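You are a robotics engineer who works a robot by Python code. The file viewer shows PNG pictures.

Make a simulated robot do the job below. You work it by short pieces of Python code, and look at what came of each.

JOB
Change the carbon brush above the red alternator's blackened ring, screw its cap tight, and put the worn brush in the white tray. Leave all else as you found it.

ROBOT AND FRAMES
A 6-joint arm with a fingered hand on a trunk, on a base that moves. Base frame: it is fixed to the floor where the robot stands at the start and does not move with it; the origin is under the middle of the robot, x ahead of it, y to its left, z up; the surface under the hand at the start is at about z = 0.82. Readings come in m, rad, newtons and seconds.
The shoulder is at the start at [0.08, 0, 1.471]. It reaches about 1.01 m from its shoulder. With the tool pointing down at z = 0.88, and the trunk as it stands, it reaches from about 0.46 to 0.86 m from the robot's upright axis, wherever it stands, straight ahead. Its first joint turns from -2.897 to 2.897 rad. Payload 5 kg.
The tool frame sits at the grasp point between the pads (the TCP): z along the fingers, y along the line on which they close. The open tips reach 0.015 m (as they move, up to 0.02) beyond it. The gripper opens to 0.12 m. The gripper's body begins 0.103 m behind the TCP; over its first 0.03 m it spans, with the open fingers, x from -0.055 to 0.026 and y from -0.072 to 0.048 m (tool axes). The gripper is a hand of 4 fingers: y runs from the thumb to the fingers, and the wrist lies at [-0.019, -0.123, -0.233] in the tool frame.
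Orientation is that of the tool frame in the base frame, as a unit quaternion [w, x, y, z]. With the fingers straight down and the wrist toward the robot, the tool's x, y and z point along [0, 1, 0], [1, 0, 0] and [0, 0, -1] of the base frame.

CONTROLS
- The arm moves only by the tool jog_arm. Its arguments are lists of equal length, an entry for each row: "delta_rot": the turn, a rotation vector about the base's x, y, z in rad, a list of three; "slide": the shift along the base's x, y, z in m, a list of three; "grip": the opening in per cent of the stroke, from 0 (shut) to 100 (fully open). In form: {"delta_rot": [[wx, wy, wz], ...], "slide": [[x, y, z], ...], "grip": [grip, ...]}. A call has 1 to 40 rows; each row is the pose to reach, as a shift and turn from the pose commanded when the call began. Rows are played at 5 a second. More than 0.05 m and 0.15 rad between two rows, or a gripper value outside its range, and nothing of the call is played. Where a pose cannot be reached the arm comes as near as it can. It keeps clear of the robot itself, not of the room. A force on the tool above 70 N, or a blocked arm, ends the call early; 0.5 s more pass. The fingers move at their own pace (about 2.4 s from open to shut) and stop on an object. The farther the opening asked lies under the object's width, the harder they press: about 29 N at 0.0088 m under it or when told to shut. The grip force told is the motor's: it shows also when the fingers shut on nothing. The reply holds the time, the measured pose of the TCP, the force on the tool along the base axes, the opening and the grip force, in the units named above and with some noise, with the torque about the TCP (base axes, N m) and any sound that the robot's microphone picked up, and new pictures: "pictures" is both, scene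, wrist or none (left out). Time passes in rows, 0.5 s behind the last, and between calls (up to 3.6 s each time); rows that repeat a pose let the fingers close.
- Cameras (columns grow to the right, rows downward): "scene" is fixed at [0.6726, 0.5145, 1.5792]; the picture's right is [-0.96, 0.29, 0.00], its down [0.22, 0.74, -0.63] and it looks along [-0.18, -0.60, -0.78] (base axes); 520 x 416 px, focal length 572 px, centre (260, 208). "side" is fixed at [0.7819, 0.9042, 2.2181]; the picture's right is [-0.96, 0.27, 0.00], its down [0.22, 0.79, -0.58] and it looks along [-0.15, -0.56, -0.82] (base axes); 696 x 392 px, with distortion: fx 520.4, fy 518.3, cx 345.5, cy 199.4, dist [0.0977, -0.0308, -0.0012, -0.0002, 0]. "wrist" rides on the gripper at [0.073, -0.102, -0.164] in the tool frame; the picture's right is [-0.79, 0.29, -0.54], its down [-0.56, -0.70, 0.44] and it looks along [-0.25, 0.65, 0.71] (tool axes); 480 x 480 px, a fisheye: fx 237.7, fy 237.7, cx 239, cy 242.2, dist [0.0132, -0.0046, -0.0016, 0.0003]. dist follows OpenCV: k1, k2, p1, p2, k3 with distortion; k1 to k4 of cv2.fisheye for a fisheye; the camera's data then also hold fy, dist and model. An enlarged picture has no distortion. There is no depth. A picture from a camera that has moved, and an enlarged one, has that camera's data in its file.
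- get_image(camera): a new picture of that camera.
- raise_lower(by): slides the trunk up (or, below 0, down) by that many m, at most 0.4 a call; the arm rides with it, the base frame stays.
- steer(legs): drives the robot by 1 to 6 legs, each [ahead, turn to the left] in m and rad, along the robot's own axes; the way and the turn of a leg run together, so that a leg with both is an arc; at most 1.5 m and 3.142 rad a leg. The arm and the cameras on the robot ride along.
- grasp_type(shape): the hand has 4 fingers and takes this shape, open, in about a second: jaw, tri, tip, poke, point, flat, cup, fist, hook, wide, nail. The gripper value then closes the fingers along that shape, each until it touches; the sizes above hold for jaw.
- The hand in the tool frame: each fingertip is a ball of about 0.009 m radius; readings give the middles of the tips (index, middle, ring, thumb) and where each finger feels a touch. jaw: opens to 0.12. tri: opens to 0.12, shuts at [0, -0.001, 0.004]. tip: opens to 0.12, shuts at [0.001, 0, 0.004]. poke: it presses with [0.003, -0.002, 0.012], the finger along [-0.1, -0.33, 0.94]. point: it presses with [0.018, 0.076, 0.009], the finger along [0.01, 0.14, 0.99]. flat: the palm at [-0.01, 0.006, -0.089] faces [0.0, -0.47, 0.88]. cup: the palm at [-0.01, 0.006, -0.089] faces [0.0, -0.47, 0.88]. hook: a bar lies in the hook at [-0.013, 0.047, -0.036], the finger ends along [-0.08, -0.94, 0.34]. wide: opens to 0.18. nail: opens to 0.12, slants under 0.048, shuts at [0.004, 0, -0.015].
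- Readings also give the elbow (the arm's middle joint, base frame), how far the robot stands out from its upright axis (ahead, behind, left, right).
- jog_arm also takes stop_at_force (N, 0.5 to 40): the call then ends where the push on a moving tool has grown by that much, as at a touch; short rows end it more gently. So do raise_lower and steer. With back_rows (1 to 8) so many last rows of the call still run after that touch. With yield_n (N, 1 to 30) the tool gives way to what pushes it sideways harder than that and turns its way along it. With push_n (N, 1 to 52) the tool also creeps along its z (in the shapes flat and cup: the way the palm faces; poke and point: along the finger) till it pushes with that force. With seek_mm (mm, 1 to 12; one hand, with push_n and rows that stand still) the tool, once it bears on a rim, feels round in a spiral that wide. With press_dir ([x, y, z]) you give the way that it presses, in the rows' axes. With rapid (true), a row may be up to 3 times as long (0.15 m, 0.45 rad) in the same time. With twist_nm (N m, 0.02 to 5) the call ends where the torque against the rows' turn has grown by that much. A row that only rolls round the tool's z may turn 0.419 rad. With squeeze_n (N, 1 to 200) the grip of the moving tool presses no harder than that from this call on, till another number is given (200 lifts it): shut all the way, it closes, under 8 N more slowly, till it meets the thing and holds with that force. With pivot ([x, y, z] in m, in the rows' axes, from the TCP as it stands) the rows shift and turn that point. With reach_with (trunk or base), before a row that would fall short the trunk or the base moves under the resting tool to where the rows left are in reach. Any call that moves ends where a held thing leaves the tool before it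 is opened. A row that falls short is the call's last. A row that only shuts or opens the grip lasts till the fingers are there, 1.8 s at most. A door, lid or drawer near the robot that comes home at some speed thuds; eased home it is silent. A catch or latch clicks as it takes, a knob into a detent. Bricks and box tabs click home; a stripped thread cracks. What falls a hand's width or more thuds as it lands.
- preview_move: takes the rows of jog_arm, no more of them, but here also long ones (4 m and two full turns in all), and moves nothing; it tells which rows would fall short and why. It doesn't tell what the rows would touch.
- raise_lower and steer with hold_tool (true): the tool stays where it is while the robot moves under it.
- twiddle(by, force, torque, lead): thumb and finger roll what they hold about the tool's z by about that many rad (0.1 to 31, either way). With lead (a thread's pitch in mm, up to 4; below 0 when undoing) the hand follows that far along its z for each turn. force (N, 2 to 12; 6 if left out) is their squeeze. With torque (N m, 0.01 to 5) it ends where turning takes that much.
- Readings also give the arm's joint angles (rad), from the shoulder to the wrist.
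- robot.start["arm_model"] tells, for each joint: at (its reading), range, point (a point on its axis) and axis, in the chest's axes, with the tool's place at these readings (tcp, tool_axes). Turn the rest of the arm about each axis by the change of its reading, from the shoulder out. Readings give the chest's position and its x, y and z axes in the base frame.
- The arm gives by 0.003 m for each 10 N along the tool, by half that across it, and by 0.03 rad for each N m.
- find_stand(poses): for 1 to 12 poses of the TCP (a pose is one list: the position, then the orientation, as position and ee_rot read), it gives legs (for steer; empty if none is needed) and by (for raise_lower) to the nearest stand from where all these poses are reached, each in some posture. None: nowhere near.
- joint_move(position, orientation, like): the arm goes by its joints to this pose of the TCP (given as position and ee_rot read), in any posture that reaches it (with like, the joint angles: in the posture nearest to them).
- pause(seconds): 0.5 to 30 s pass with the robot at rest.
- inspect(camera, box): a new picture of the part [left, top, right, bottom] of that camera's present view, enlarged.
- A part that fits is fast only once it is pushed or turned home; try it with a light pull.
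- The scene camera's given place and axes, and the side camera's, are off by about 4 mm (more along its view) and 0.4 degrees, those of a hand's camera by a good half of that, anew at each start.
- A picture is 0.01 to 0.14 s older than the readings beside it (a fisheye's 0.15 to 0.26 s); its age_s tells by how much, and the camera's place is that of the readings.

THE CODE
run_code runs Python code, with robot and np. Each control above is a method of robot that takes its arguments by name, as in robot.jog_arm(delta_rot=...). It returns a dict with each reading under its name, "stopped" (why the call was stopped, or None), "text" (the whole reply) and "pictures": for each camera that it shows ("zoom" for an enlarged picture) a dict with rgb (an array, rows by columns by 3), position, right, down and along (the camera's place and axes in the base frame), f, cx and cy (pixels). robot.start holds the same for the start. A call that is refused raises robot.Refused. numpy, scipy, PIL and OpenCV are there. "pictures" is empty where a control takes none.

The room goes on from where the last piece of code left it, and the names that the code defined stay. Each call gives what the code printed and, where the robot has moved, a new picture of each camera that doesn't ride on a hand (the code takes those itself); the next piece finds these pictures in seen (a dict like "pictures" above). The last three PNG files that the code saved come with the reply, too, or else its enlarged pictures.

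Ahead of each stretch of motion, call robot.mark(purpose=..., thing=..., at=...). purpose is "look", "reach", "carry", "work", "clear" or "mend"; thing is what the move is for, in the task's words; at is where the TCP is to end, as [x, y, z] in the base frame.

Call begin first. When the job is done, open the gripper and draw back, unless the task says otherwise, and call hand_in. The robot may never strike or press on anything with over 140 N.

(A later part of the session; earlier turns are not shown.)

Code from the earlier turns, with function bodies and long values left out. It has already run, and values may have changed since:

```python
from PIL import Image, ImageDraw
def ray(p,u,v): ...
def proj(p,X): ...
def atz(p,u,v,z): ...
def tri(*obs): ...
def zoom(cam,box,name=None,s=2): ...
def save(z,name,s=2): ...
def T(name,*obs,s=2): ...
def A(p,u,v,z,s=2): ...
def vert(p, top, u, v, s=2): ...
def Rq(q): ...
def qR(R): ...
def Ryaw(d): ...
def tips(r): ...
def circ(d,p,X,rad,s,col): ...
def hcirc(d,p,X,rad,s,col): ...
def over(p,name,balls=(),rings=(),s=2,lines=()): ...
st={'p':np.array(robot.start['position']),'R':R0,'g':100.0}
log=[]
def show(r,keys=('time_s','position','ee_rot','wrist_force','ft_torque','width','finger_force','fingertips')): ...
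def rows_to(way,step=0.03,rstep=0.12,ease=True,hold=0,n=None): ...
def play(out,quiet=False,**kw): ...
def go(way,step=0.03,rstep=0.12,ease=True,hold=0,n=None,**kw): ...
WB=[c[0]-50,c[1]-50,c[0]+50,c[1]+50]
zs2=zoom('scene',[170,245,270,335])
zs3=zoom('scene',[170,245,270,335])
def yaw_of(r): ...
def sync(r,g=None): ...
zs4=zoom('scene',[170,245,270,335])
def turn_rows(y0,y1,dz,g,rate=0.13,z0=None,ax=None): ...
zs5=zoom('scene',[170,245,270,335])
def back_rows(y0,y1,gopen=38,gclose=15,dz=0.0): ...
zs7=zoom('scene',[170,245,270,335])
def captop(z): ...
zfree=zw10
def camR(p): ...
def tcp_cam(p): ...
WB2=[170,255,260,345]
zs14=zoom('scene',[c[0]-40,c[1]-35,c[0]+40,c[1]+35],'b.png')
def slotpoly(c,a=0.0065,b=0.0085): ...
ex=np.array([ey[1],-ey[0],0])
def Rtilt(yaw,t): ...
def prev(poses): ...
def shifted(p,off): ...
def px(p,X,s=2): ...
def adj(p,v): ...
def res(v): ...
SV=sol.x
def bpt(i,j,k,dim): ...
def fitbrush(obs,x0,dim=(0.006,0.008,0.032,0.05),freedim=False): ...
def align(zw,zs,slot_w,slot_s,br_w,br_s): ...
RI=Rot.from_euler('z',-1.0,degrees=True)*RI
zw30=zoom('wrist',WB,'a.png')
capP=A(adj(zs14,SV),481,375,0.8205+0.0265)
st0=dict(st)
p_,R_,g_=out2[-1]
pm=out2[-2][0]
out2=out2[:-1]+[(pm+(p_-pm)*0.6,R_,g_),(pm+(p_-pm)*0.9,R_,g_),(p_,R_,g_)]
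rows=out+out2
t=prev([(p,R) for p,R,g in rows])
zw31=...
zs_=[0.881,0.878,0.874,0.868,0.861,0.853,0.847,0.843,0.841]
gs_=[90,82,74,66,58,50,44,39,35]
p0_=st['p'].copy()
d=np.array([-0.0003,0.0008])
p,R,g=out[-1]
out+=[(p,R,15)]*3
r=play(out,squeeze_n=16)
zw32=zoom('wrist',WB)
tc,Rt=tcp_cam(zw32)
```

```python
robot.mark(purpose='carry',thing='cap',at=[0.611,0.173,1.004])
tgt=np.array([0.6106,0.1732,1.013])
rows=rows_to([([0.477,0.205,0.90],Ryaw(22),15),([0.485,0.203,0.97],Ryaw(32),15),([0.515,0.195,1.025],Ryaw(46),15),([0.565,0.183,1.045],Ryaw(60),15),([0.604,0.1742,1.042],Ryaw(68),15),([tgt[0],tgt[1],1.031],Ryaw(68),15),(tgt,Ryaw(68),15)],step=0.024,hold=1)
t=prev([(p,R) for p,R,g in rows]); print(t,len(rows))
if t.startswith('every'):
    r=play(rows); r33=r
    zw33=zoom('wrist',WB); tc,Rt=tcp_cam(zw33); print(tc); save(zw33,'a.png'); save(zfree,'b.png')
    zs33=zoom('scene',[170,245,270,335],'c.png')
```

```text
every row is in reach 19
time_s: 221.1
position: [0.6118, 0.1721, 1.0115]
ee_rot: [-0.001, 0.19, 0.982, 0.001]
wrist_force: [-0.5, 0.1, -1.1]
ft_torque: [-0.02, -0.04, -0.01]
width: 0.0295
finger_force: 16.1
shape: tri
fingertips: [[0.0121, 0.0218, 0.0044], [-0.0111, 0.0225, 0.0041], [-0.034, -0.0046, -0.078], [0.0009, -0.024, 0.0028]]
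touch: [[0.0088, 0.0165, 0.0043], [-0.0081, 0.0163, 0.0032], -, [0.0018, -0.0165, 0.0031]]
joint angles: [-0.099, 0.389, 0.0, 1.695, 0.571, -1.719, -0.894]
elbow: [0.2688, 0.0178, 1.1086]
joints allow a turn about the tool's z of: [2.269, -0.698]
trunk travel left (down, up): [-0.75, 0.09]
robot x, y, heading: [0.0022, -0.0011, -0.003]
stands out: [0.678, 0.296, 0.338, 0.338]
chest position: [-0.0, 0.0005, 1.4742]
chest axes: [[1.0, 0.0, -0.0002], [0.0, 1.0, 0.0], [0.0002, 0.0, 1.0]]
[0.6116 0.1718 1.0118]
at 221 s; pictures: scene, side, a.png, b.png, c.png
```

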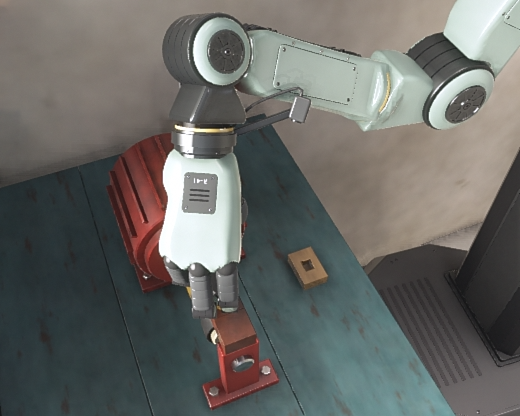

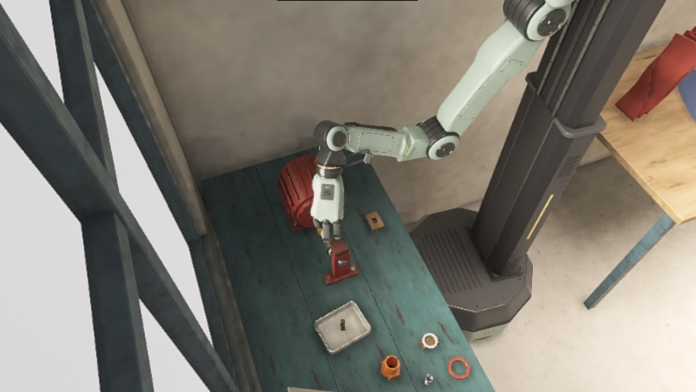

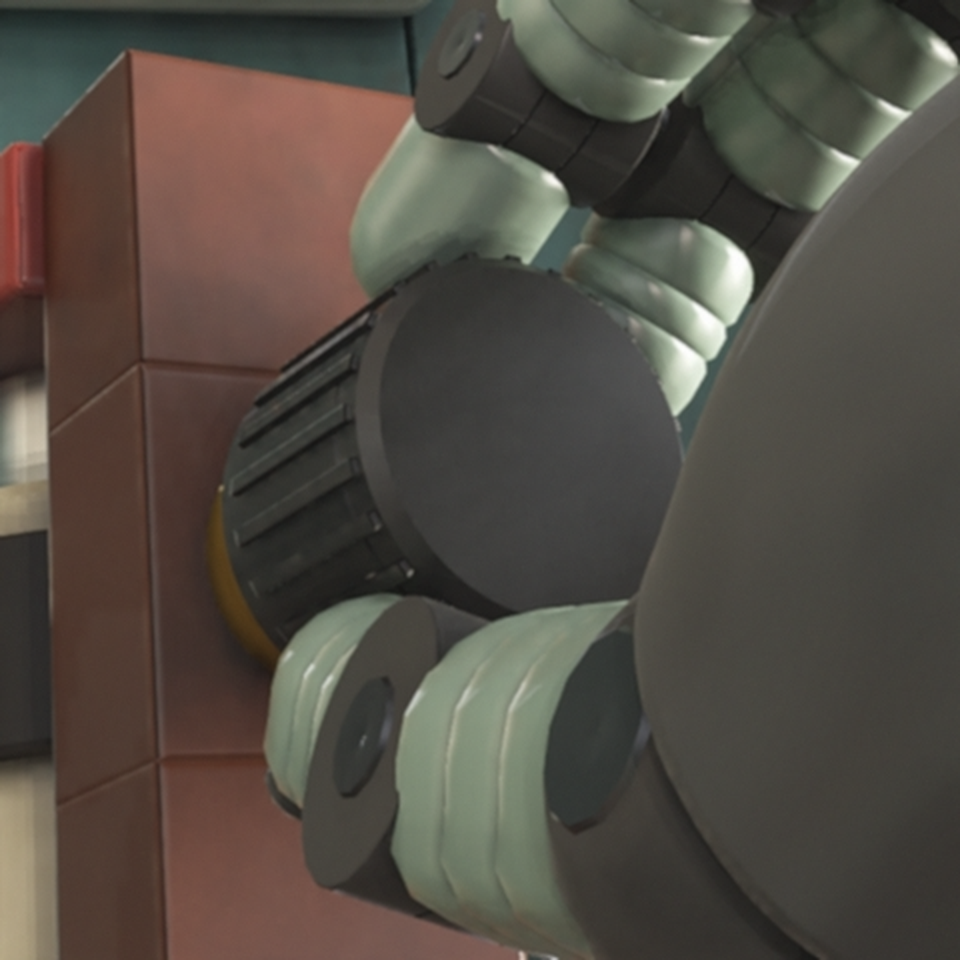

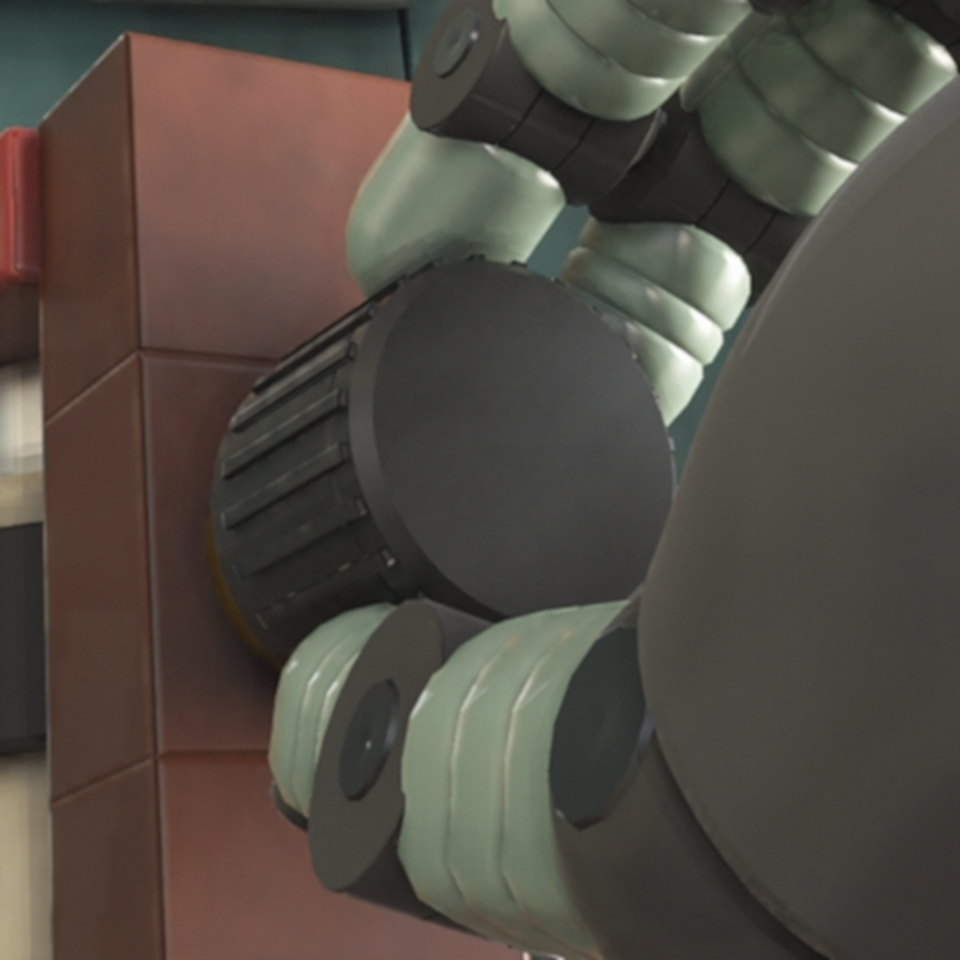

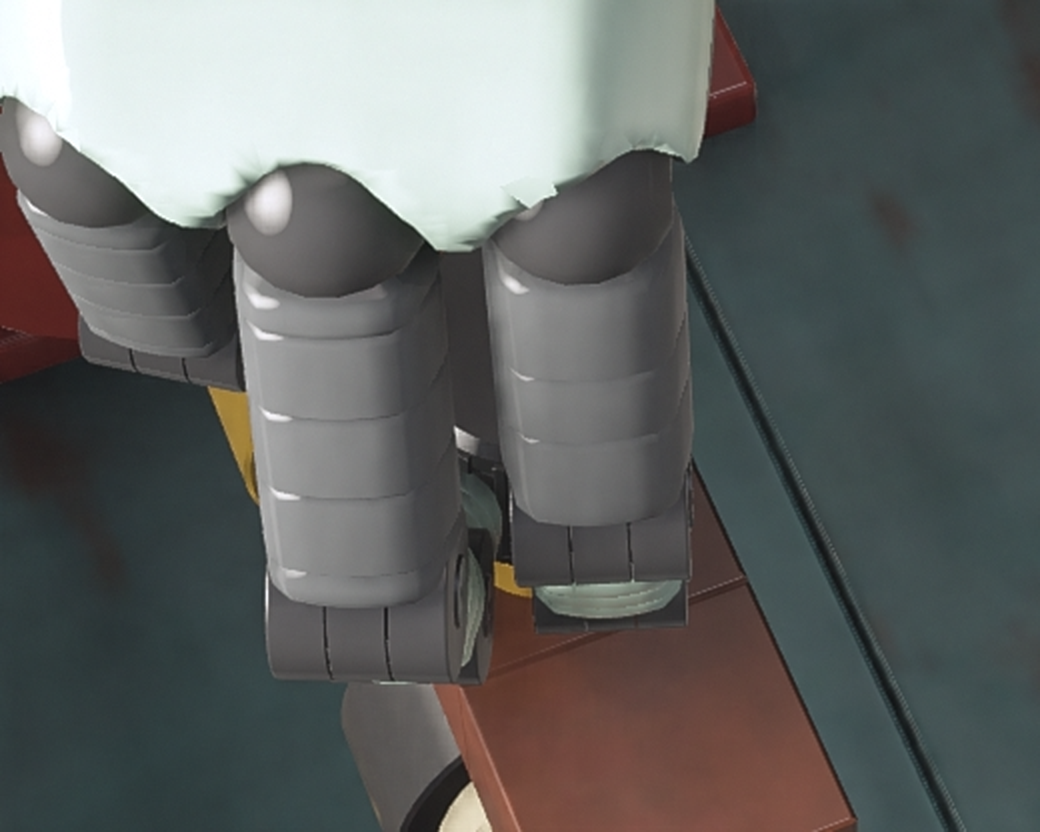

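```python
print(st['p'])
r=go([(st['p']+[0.0004,-0.0002,-0.003],None,15),(st['p']+[0.0004,-0.0002,-0.0135],None,15)],step=0.0015,ease=False,stop_at_force=4); r34=r
zw34=zoom('wrist',WB); tc,Rt=tcp_cam(zw34); print(tc); save(zw34,'a.png')
zs34=zoom('scene',[170,245,270,335],'c.png')
```

```text
[0.6106 0.1732 1.013 ]
time_s: 223.4
position: [0.6112, 0.1729, 1.0048]
ee_rot: [-0.001, 0.19, 0.982, 0.001]
wrist_force: [-0.2, -0.6, -3.3]
ft_torque: [0.0, 0.01, -0.02]
width: 0.0292
finger_force: 15.9
shape: tri
fingertips: [[0.0121, 0.0218, 0.0044], [-0.0111, 0.0225, 0.0041], [-0.034, -0.0046, -0.078], [-0.0004, -0.0244, 0.003]]
touch: [[0.0073, 0.016, 0.0038], [-0.0082, 0.017, 0.0044], -, [0.0002, -0.017, 0.0033]]
joint angles: [-0.101, 0.384, 0.0, 1.681, 0.569, -1.702, -0.904]
elbow: [0.269, 0.0196, 1.1058]
joints allow a turn about the tool's z of: [2.269, -0.698]
trunk travel left (down, up): [-0.75, 0.09]
robot x, y, heading: [0.0022, -0.0011, -0.003]
stands out: [0.679, 0.296, 0.338, 0.338]
chest position: [-0.0001, 0.0004, 1.4741]
chest axes: [[1.0, 0.0, -0.0002], [0.0, 1.0, 0.0], [0.0002, 0.0, 1.0]]
stopped in row 9: the force on the tool changed by as much as was asked; the commanded pose now lies on the row's line, as far along as the tool got
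[0.6118 0.1723 1.0043]
at 223 s; pictures: scene, side, a.png, c.png
```

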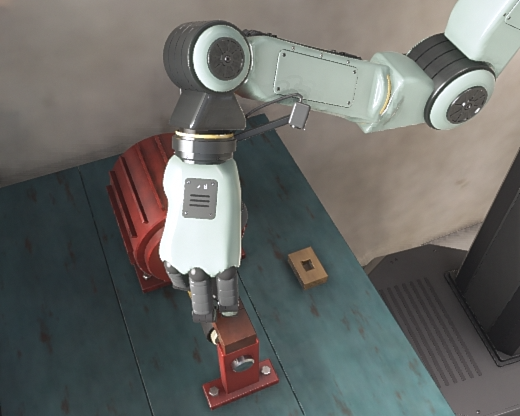

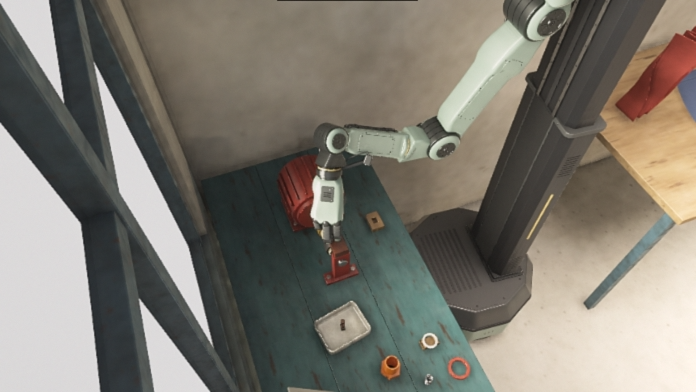

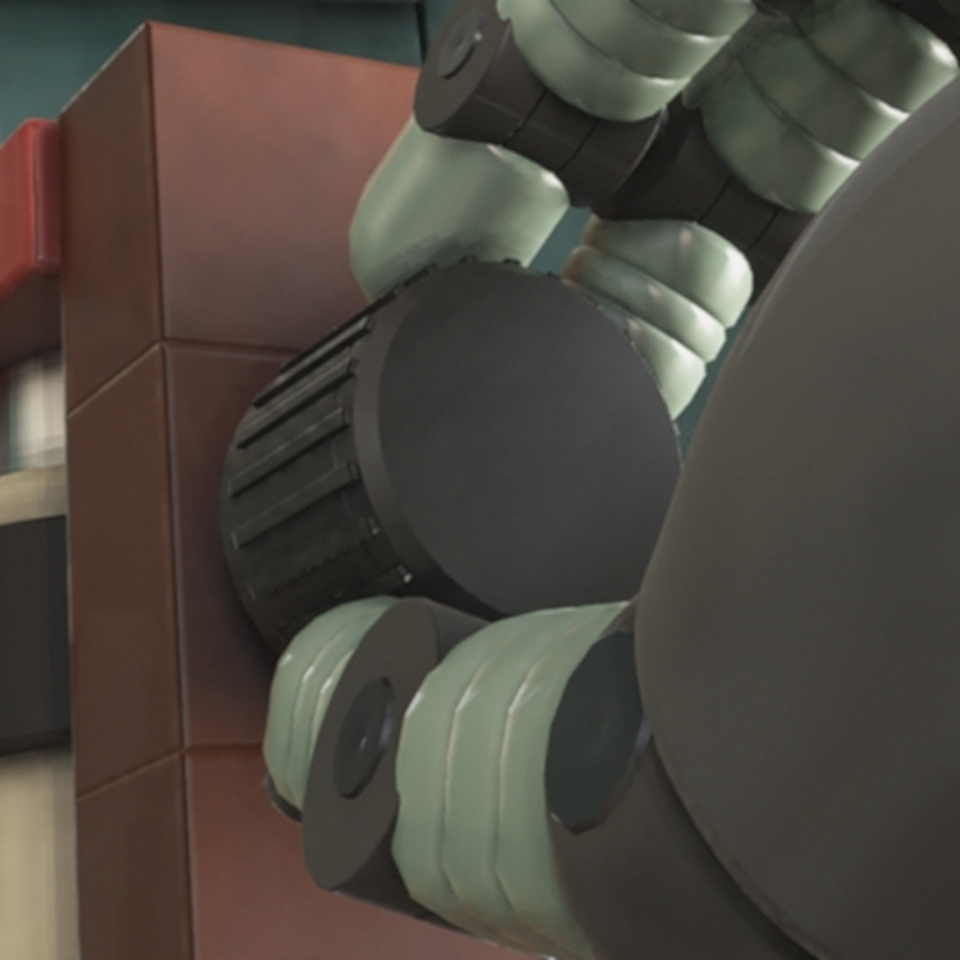

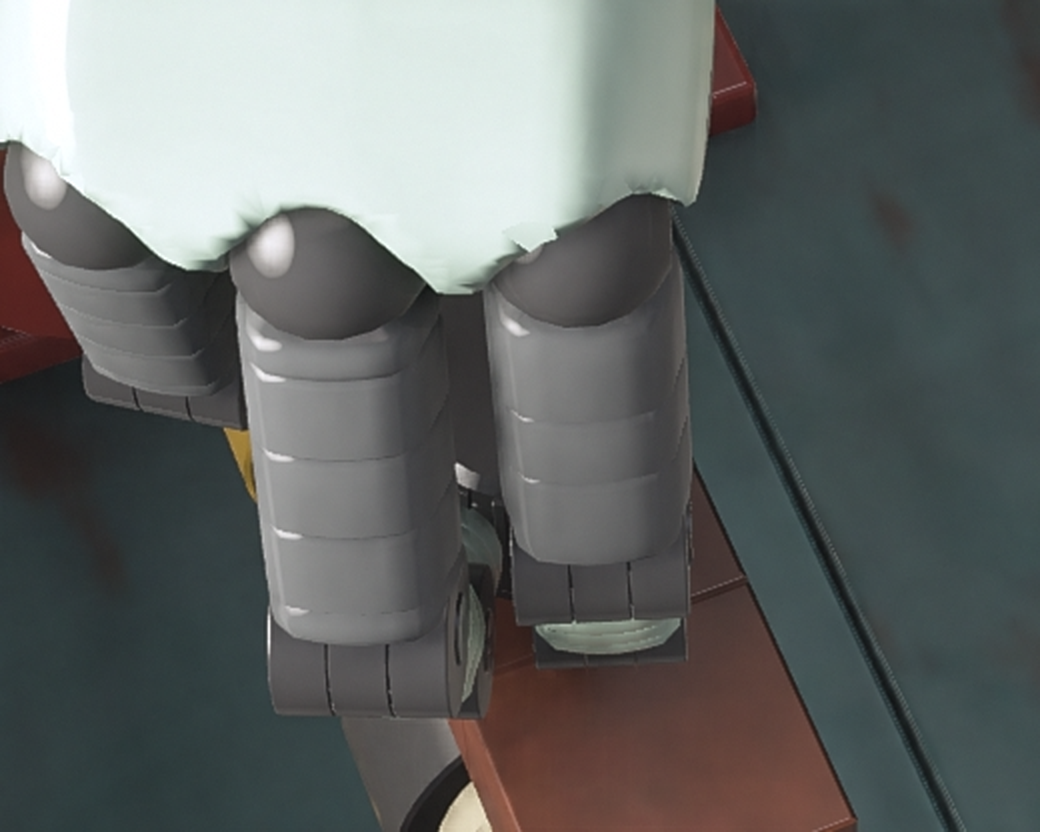

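```python
st['p']=np.array([0.6110,0.1730,1.0052]); st['R']=Ryaw(68)
OFF=np.array([0.0002,0,0]); AX=np.array([0.6108,0.1731,0])
robot.mark(purpose='work',thing='cap (screw on)',at=[0.611,0.173,0.998])
rows=[(st['p']-[0,0,0.0025],Ryaw(68),15)]+turn_rows(68,-35,-0.0007,15,rate=0.15,z0=1.0025)
r=play(rows+[rows[-1]]*2,twist_nm=0.5); r35=r; print(yaw_of(r),st['p'])
zs35=zoom('scene',[170,245,270,335],'b.png'); print(captop(zs35))
zw35=zoom('wrist',WB,'a.png')
```

```text
time_s: 227.5
position: [0.6111, 0.1722, 1.003]
ee_rot: [0.001, 0.887, 0.462, 0.002]
wrist_force: [0.9, 2.1, 1.3]
mean force: [0.95, 2.06, 0.92]
ft_torque: [0.0, 0.01, -0.02]
width: 0.0293
finger_force: 15.9
shape: tri
fingertips: [[0.0121, 0.0218, 0.0044], [-0.0111, 0.0225, 0.0041], [-0.034, -0.0046, -0.078], [0.0016, -0.025, 0.0031]]
touch: [[0.0087, 0.0154, 0.0037], [-0.0087, 0.0155, 0.0041], -, [0.0009, -0.0174, 0.0031]]
joint angles: [-0.497, 0.312, 0.0, 1.785, -0.578, -1.737, 0.902]
elbow: [0.221, 0.0767, 1.0953]
joints allow a turn about the tool's z of: [0.524, -2.618]
trunk travel left (down, up): [-0.75, 0.09]
robot x, y, heading: [0.0022, -0.0011, -0.003]
stands out: [0.67, 0.296, 0.338, 0.338]
chest position: [-0.0001, 0.0009, 1.4742]
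chest axes: [[1.0, 0.0001, -0.0001], [-0.0001, 1.0, -0.0003], [0.0001, 0.0003, 1.0]]
-34.97414978403376 [0.6107 0.1729 1.0018]
[129.25 302.05]
at 228 s; pictures: scene, side, b.png, a.png
```

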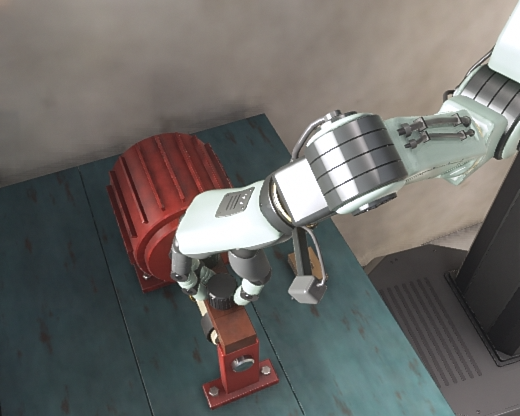

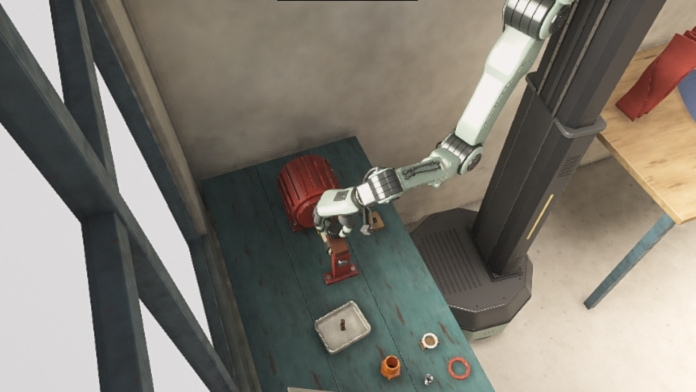

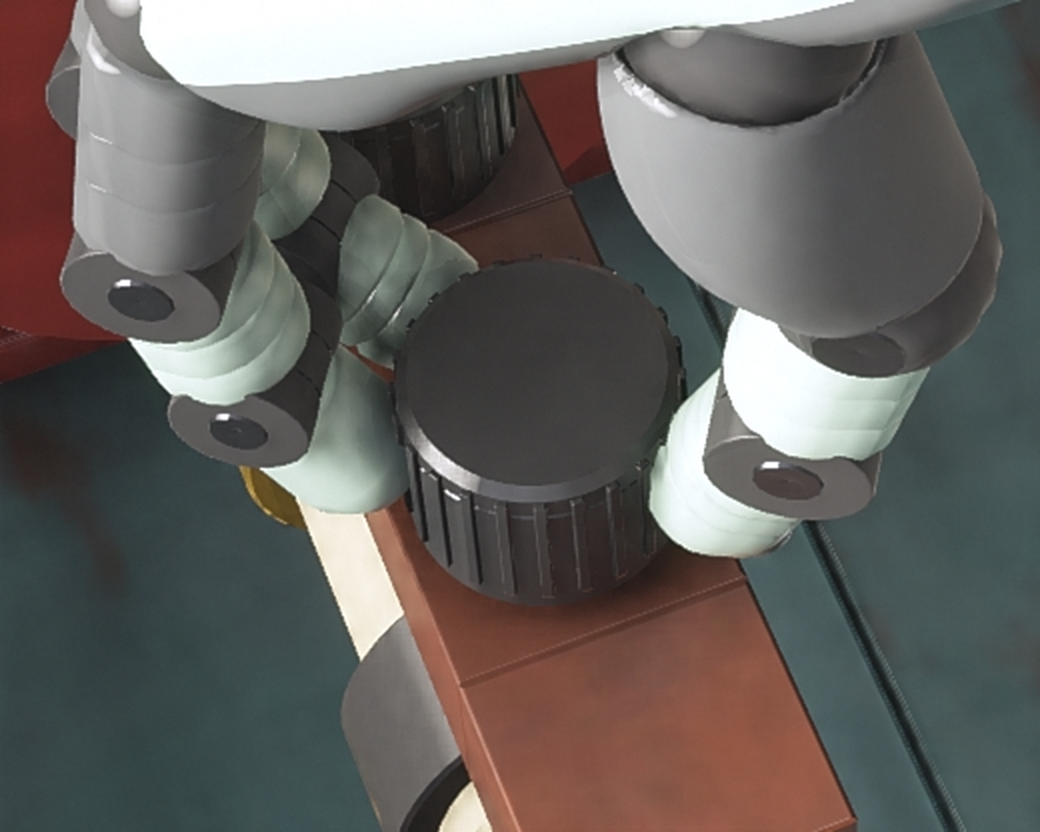

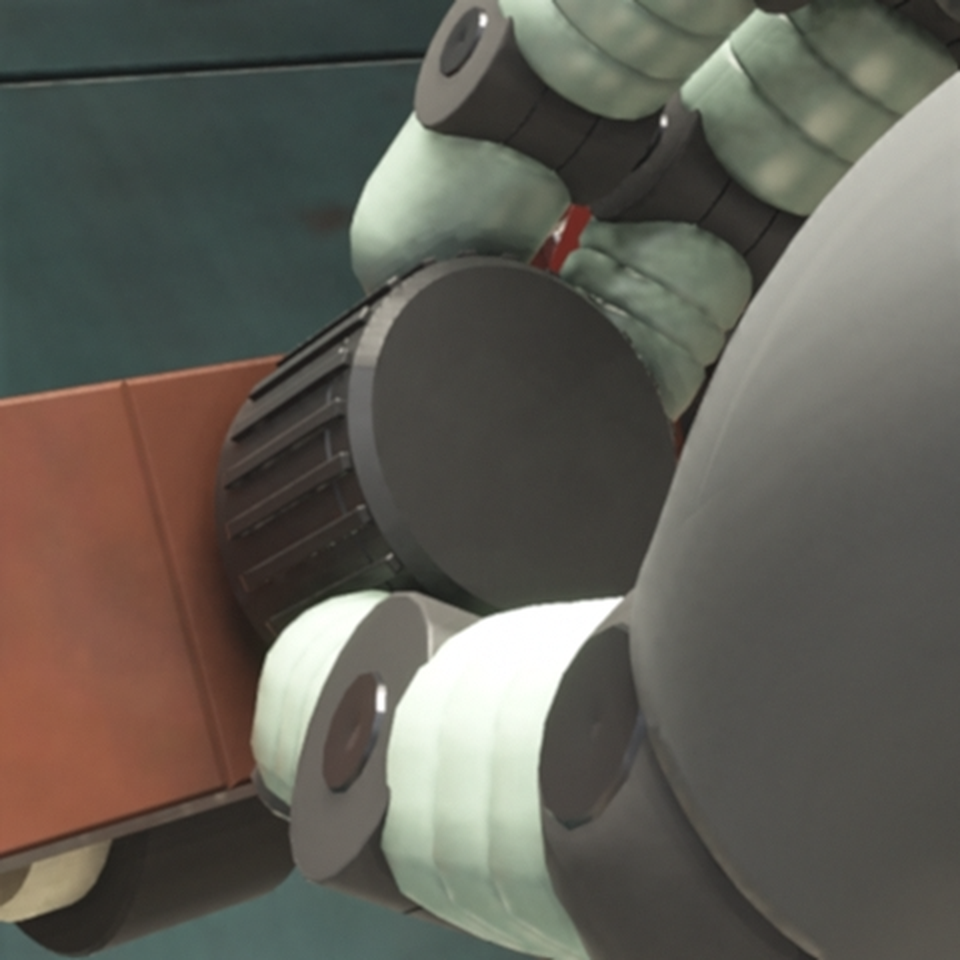

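```python
AX=np.array([0.6108,0.1734,0])
def cw_stroke(sq=16,tw=0.35,rate=0.18,y1=-35,dzb=0.0,name='b.png'):
    r=play(back_rows(yaw_now(),68,dz=dzb),squeeze_n=sq,quiet=True); print(' back',r['stopped'],r['mean force'],r['width'],r['touch'] if 'touch' in r else None)
    if r['stopped']: return r
    rows=turn_rows(68,y1,-0.00057*(68-y1)/103,15,rate=rate)
    r=play(rows,twist_nm=tw,quiet=True)
    z=zoom('scene',[170,245,270,335],name)
    print('stroke',r['stopped'],round(yaw_of(r),1),r['wrist_force'],r['ft_torque'],r['width'],st['p'],captop(z),r.get('sound'))
    return r
def yaw_now():
    y=st['R'].apply([0,1,0]); return float(np.degrees(np.arctan2(y[1],y[0])))
for i in range(4):
    r=cw_stroke()
    if r['stopped']: break
```

```text
back None [-0.88, -1.15, -0.17] 0.0289 [[0.0078, 0.0168, 0.0039], [-0.0083, 0.0171, 0.0043], None, [0.0009, -0.0165, 0.0038]]
stroke None -35.0 [0.1, -0.2, -0.2] [0.02, 0.0, 0.07] 0.0284 [0.6107 0.1732 1.0012] [130.91 303.13] None
 back None [-0.55, -0.39, 0.38] 0.0295 [[0.0076, 0.0158, 0.0044], [-0.009, 0.0166, 0.0031], None, [0.0, -0.0169, 0.0026]]
stroke None -35.0 [0.2, 1.9, 0.3] [-0.04, 0.01, 0.08] 0.0279 [0.6107 0.1732 1.0007] [131.94 304.04] None
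 back None [0.02, -1.11, -0.06] 0.0274 [[0.0084, 0.016, 0.0043], [-0.0081, 0.0159, 0.005], None, [0.0008, -0.0175, 0.003]]
stroke None -34.9 [2.3, 1.4, -0.2] [-0.01, -0.02, 0.04] 0.0266 [0.6107 0.1732 1.0001] [133.26 305.13] None
 back None [-0.33, -0.22, -0.03] 0.0278 [[0.0067, 0.0166, 0.0048], [-0.0087, 0.0163, 0.0054], None, [0.0014, -0.0169, 0.0037]]
stroke None -35.0 [-0.5, 3.0, -0.3] [0.01, 0.03, 0.06] 0.0267 [0.6107 0.1732 0.9995] [134.83 306.19] None
at 260 s; pictures: scene, side, b.png
```

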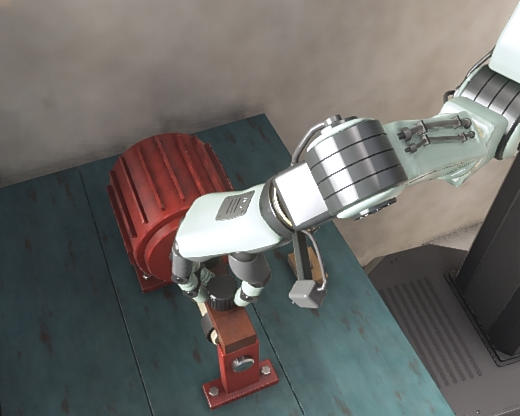

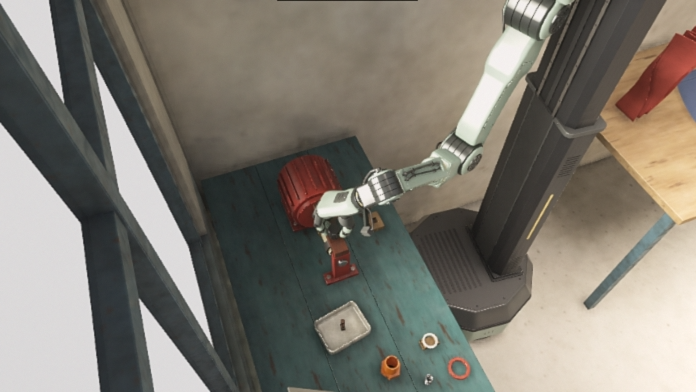

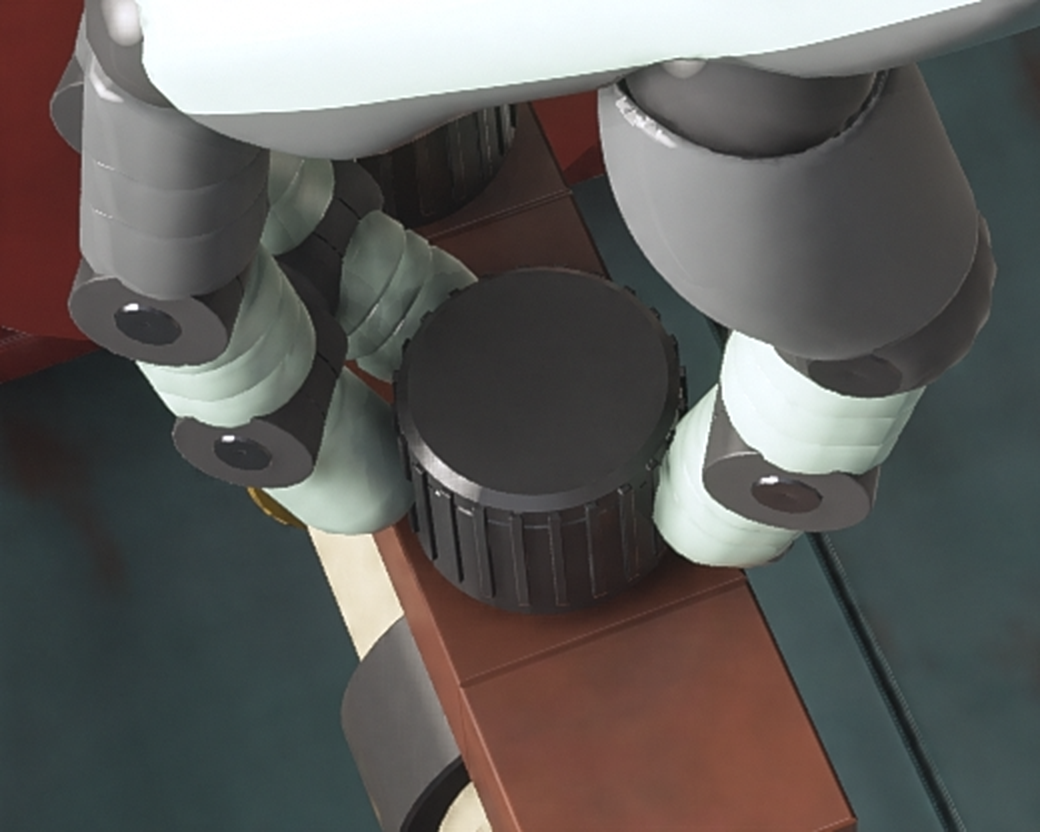

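```python
for i in range(4):
    r=cw_stroke(dzb=0.0002)
    if r['stopped']: break
```

```text
back None [-0.58, -0.55, -0.04] 0.0292 [[0.0076, 0.0154, 0.0049], [-0.0089, 0.0159, 0.004], None, [0.0001, -0.0167, 0.0033]]
stroke None -35.0 [0.5, 3.4, -0.3] [0.01, 0.03, 0.04] 0.0269 [0.6107 0.1732 0.9992] [136.06 307.19] None
 back None [-0.53, -1.33, 0.0] 0.0282 [[0.0084, 0.018, 0.0051], [-0.0091, 0.0167, 0.0039], None, [0.0005, -0.0172, 0.0031]]
stroke None -34.7 [-0.1, 2.4, -0.2] [0.02, 0.01, 0.05] 0.0283 [0.6107 0.1732 0.9988] [136.98 308.41] None
 back None [-1.16, -1.77, 0.29] 0.0321 [[0.0079, 0.0169, 0.0048], [-0.0088, 0.0166, 0.0036], None, [0.0, -0.0164, 0.0022]]
stroke None -34.8 [-2.5, 2.2, 0.1] [-0.02, 0.01, 0.02] 0.0317 [0.6107 0.1732 0.9984] [138.03 309.46] None
 back None [0.01, -0.37, -0.08] 0.0272 [[0.0083, 0.0155, 0.0056], [-0.0088, 0.0161, 0.0039], None, [0.0002, -0.0166, 0.0025]]
stroke None -35.0 [0.4, 1.1, -0.3] [-0.01, 0.02, 0.07] 0.0268 [0.6107 0.1732 0.998 ] [139.08 310.72] None
at 292 s; pictures: scene, side, b.png
```

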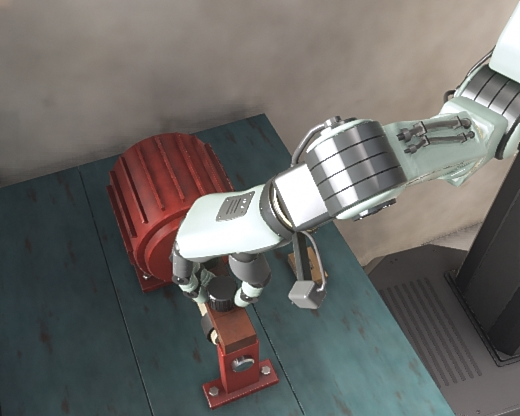

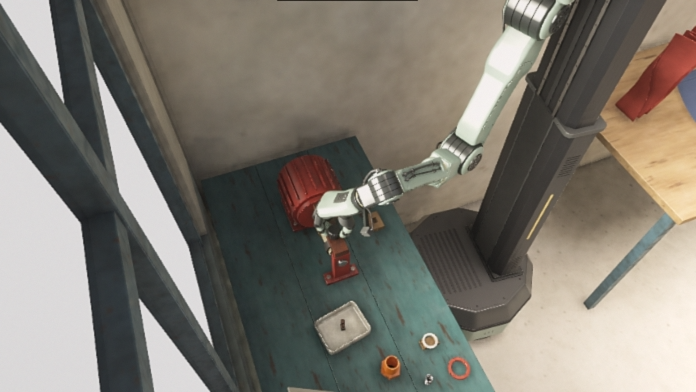

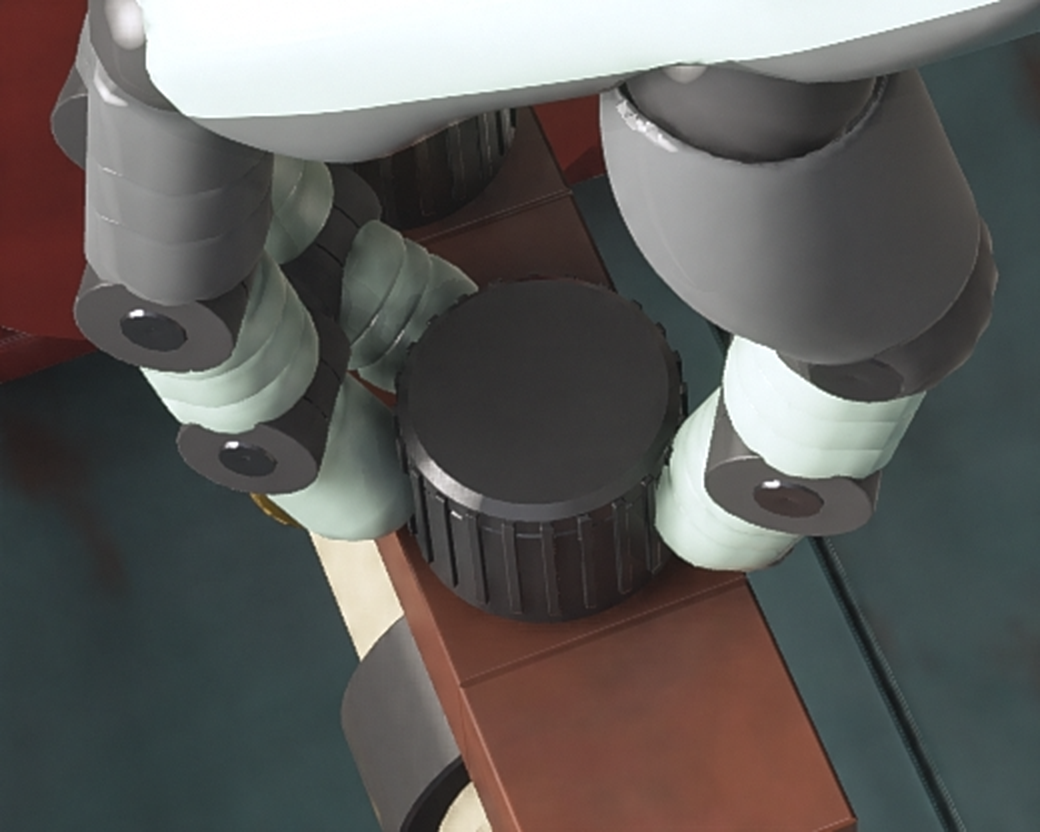

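```python
r=cw_stroke(sq=26,tw=0.4,rate=0.12,dzb=0.0003); print(r['text'])
```

```text
back None [-0.01, 0.12, 0.49] 0.0267 [[0.0087, 0.0161, 0.0054], [-0.0082, 0.017, 0.0043], None, [0.0, -0.0181, 0.0029]]
stroke None -34.7 [1.3, -0.3, 1.1] [-0.04, -0.07, 0.03] 0.0247 [0.6107 0.1732 0.9978] [140.42 311.81] None
time_s: 301.3
position: [0.6118, 0.1723, 0.9987]
ee_rot: [0.0, 0.886, 0.464, -0.001]
wrist_force: [1.3, -0.3, 1.1]
ft_torque: [-0.04, -0.07, 0.03]
width: 0.0247
finger_force: 21.5
shape: tri
fingertips: [[0.0128, 0.0216, 0.0045], [-0.0107, 0.0211, 0.004], [-0.0332, -0.0054, -0.078], [-0.0002, -0.0242, 0.0039]]
touch: [[0.008, 0.0155, 0.0045], [-0.0084, 0.0165, 0.0041], -, [0.0009, -0.018, 0.0031]]
joint angles: [-0.497, 0.312, 0.0, 1.772, -0.576, -1.728, 0.908]
elbow: [0.221, 0.0765, 1.0932]
joints allow a turn about the tool's z of: [0.524, -2.618]
trunk travel left (down, up): [-0.75, 0.09]
robot x, y, heading: [0.0022, -0.0011, -0.003]
stands out: [0.669, 0.296, 0.338, 0.338]
chest position: [-0.0004, -0.0001, 1.4733]
chest axes: [[1.0, -0.0001, -0.0003], [0.0001, 1.0, 0.0], [0.0003, 0.0, 1.0]]
at 301 s; pictures: scene, side, b.png
```

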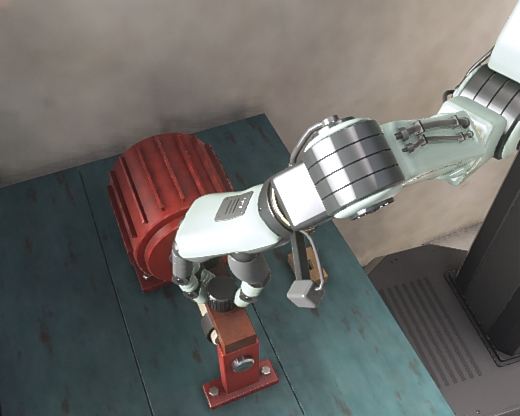

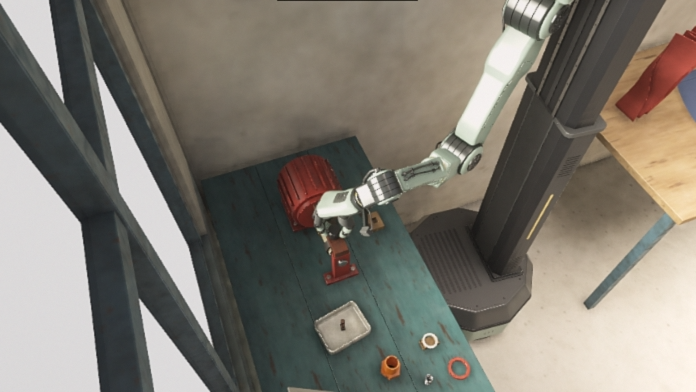

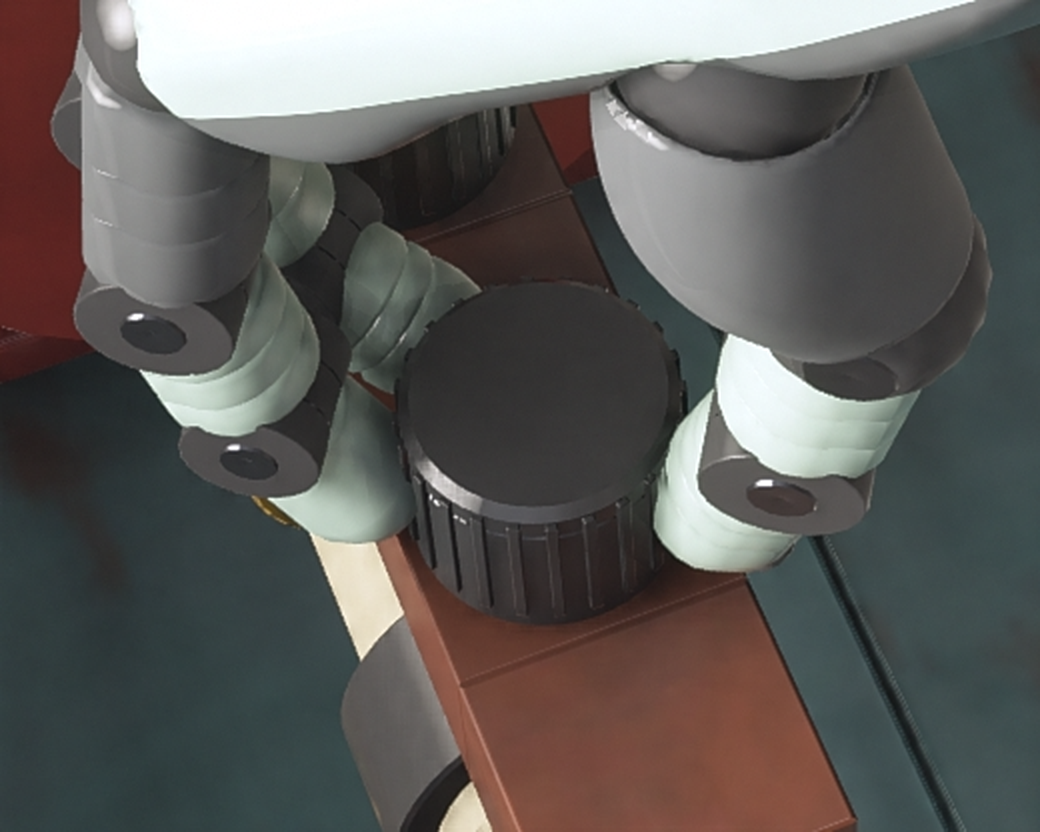

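```python
r=play(back_rows(-35,42,gclose=10)+[],squeeze_n=28,quiet=True); print(' back',r['stopped'],r['mean force'],r['width'],r['finger_force'],r['touch'])
N=26
rows=[]
for k in range(1,N+1):
    R=Ryaw(42-77*k/N); rows.append((np.array([AX[0],AX[1],st['p'][2]-0.0002*k/N])-R.apply(OFF),R,10))
r=play(rows,twist_nm=0.55); r36=r; print(yaw_of(r))
z=zoom('scene',[170,245,270,335],'b.png'); print(captop(z)); zs36=z
zw36=zoom('wrist',WB,'a.png')
```

```text
back None [-2.0, -0.65, 0.25] 0.0287 27.9 [[0.0085, 0.0184, 0.0037], [-0.0082, 0.0172, 0.0036], None, [0.0, -0.0162, 0.0029]]
time_s: 312.9
position: [0.6114, 0.1755, 0.999]
ee_rot: [0.0, 0.858, 0.513, 0.004]
wrist_force: [5.2, 5.8, -4.2]
ft_torque: [-0.05, -0.01, 0.18]
width: 0.0272
finger_force: 28.2
shape: tri
fingertips: [[0.0111, 0.0199, 0.0042], [-0.0125, 0.0228, 0.0043], [-0.0334, -0.0046, -0.076], [0.0123, -0.018, 0.0018]]
touch: [[0.0072, 0.0146, 0.0034], [-0.0103, 0.0183, 0.0036], -, [0.0094, -0.0124, 0.0008]]
joint angles: [-0.483, 0.286, 0.0, 1.812, -0.525, -1.674, 0.808]
elbow: [0.2161, 0.0723, 1.0917]
joints allow a turn about the tool's z of: [0.698, -2.443]
trunk travel left (down, up): [-0.75, 0.09]
robot x, y, heading: [0.0023, -0.0011, -0.003]
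stands out: [0.674, 0.296, 0.338, 0.338]
chest position: [0.0018, 0.0015, 1.4728]
chest axes: [[1.0, -0.0001, -0.0009], [0.0001, 1.0, -0.0008], [0.0009, 0.0008, 1.0]]
stopped in row 25: the torque grew by the amount asked; the commanded pose is now the measured one
-28.250224712635976
[141.15 312.16]
at 313 s; pictures: scene, side, b.png, a.png
```

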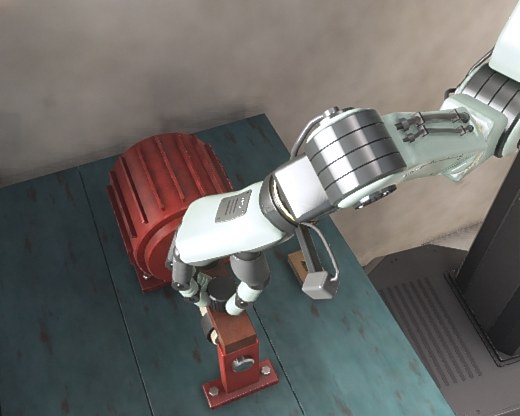

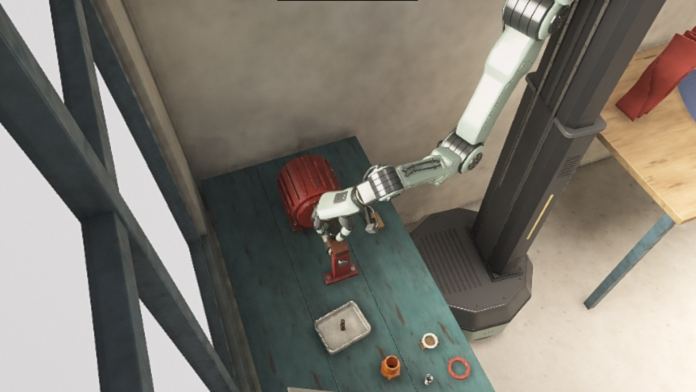

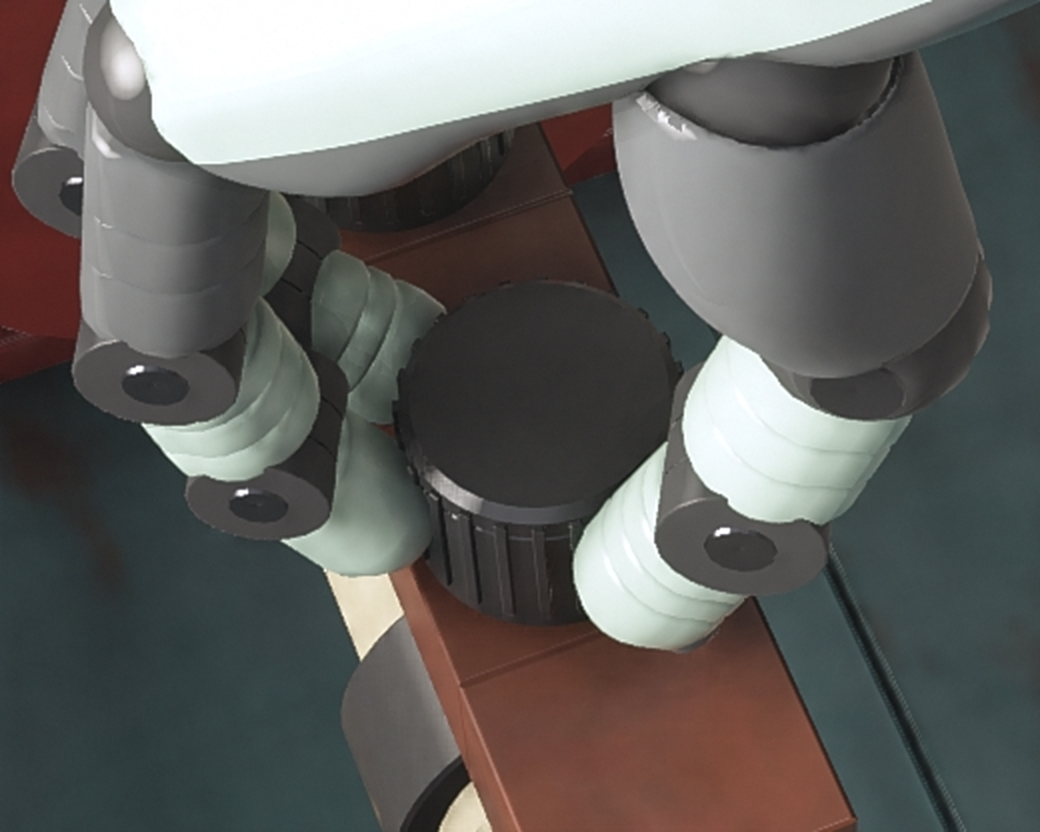

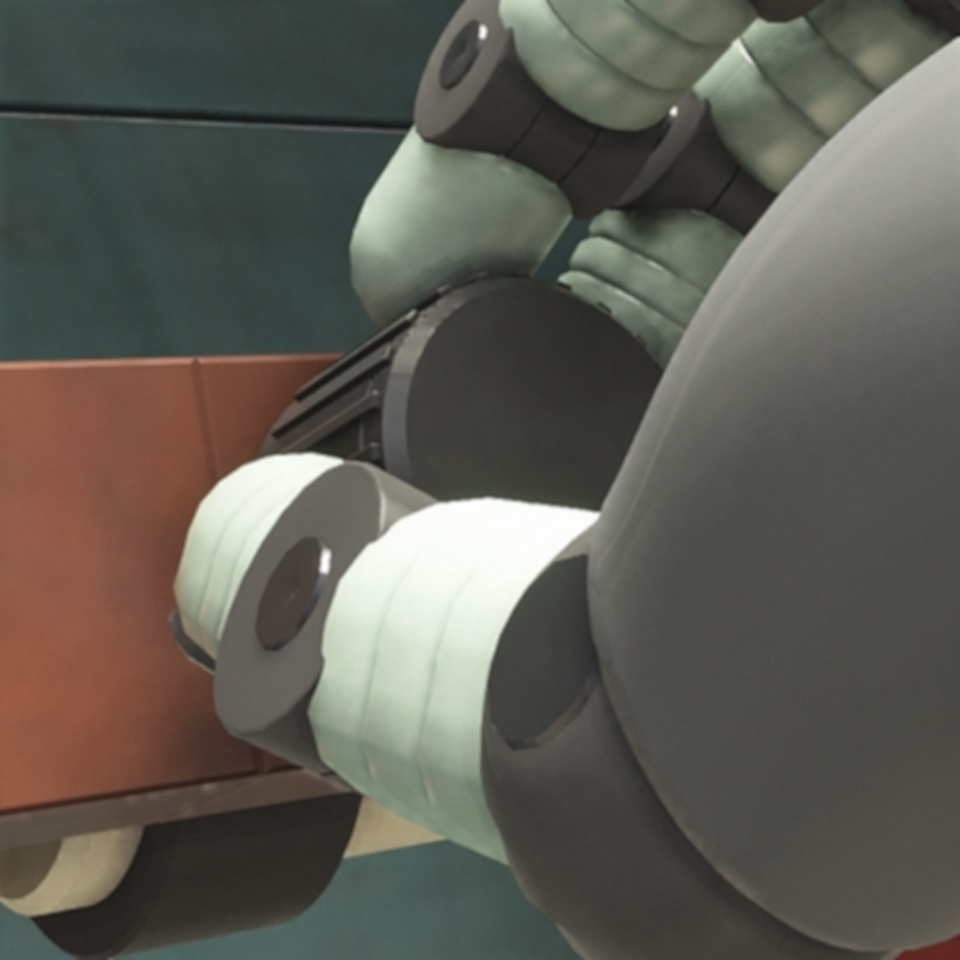

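```python
def edge(z,cols=range(250,284)):
    rr=z['rgb'].astype(float); out=[]
    for c in cols:
        col=(rr[:,c-1:c+2,0]-rr[:,c-1:c+2,2]).mean(1)[298:322]
        d=np.diff(col); i=d.argmax(); lo=col[max(i-4,0):i-1].mean(); hi=col[i+3:i+5].mean()
        seg=(col[i-2:i+4]-lo)/(hi-lo); out.append(298+i+3.5-seg.sum())
    return np.array(out)
e0=edge(zs3)
for nm,z_ in [('untouched a',zs2),('untouched b',zs4),('17 deg loose',zs5),('90 deg loose',zs7),('now',zs36)]:
    d=edge(z_)-e0; print(nm,np.round(np.median(d),3),np.round(d.std(),2),'= %.0f deg'%(np.median(d)/1.12*103))
print([ (i,l.get('sound')) for i,l in enumerate(log) if l.get('sound')], [l['text'] for l in log if 'heard' in l['text'] or 'sound' in l['text']])
a=np.hstack([zs3['rgb'][230:330,190:360],zs36['rgb'][230:330,190:360]]); Image.fromarray(a).resize((1360,400),Image.LANCZOS).save('a.png')
```

```text
untouched a 0.037 0.07 = 3 deg
untouched b -0.026 0.08 = -2 deg
17 deg loose -0.269 0.24 = -25 deg
90 deg loose -0.985 0.23 = -91 deg
now 0.063 0.25 = 6 deg
[] []
at 313 s; pictures: a.png
```

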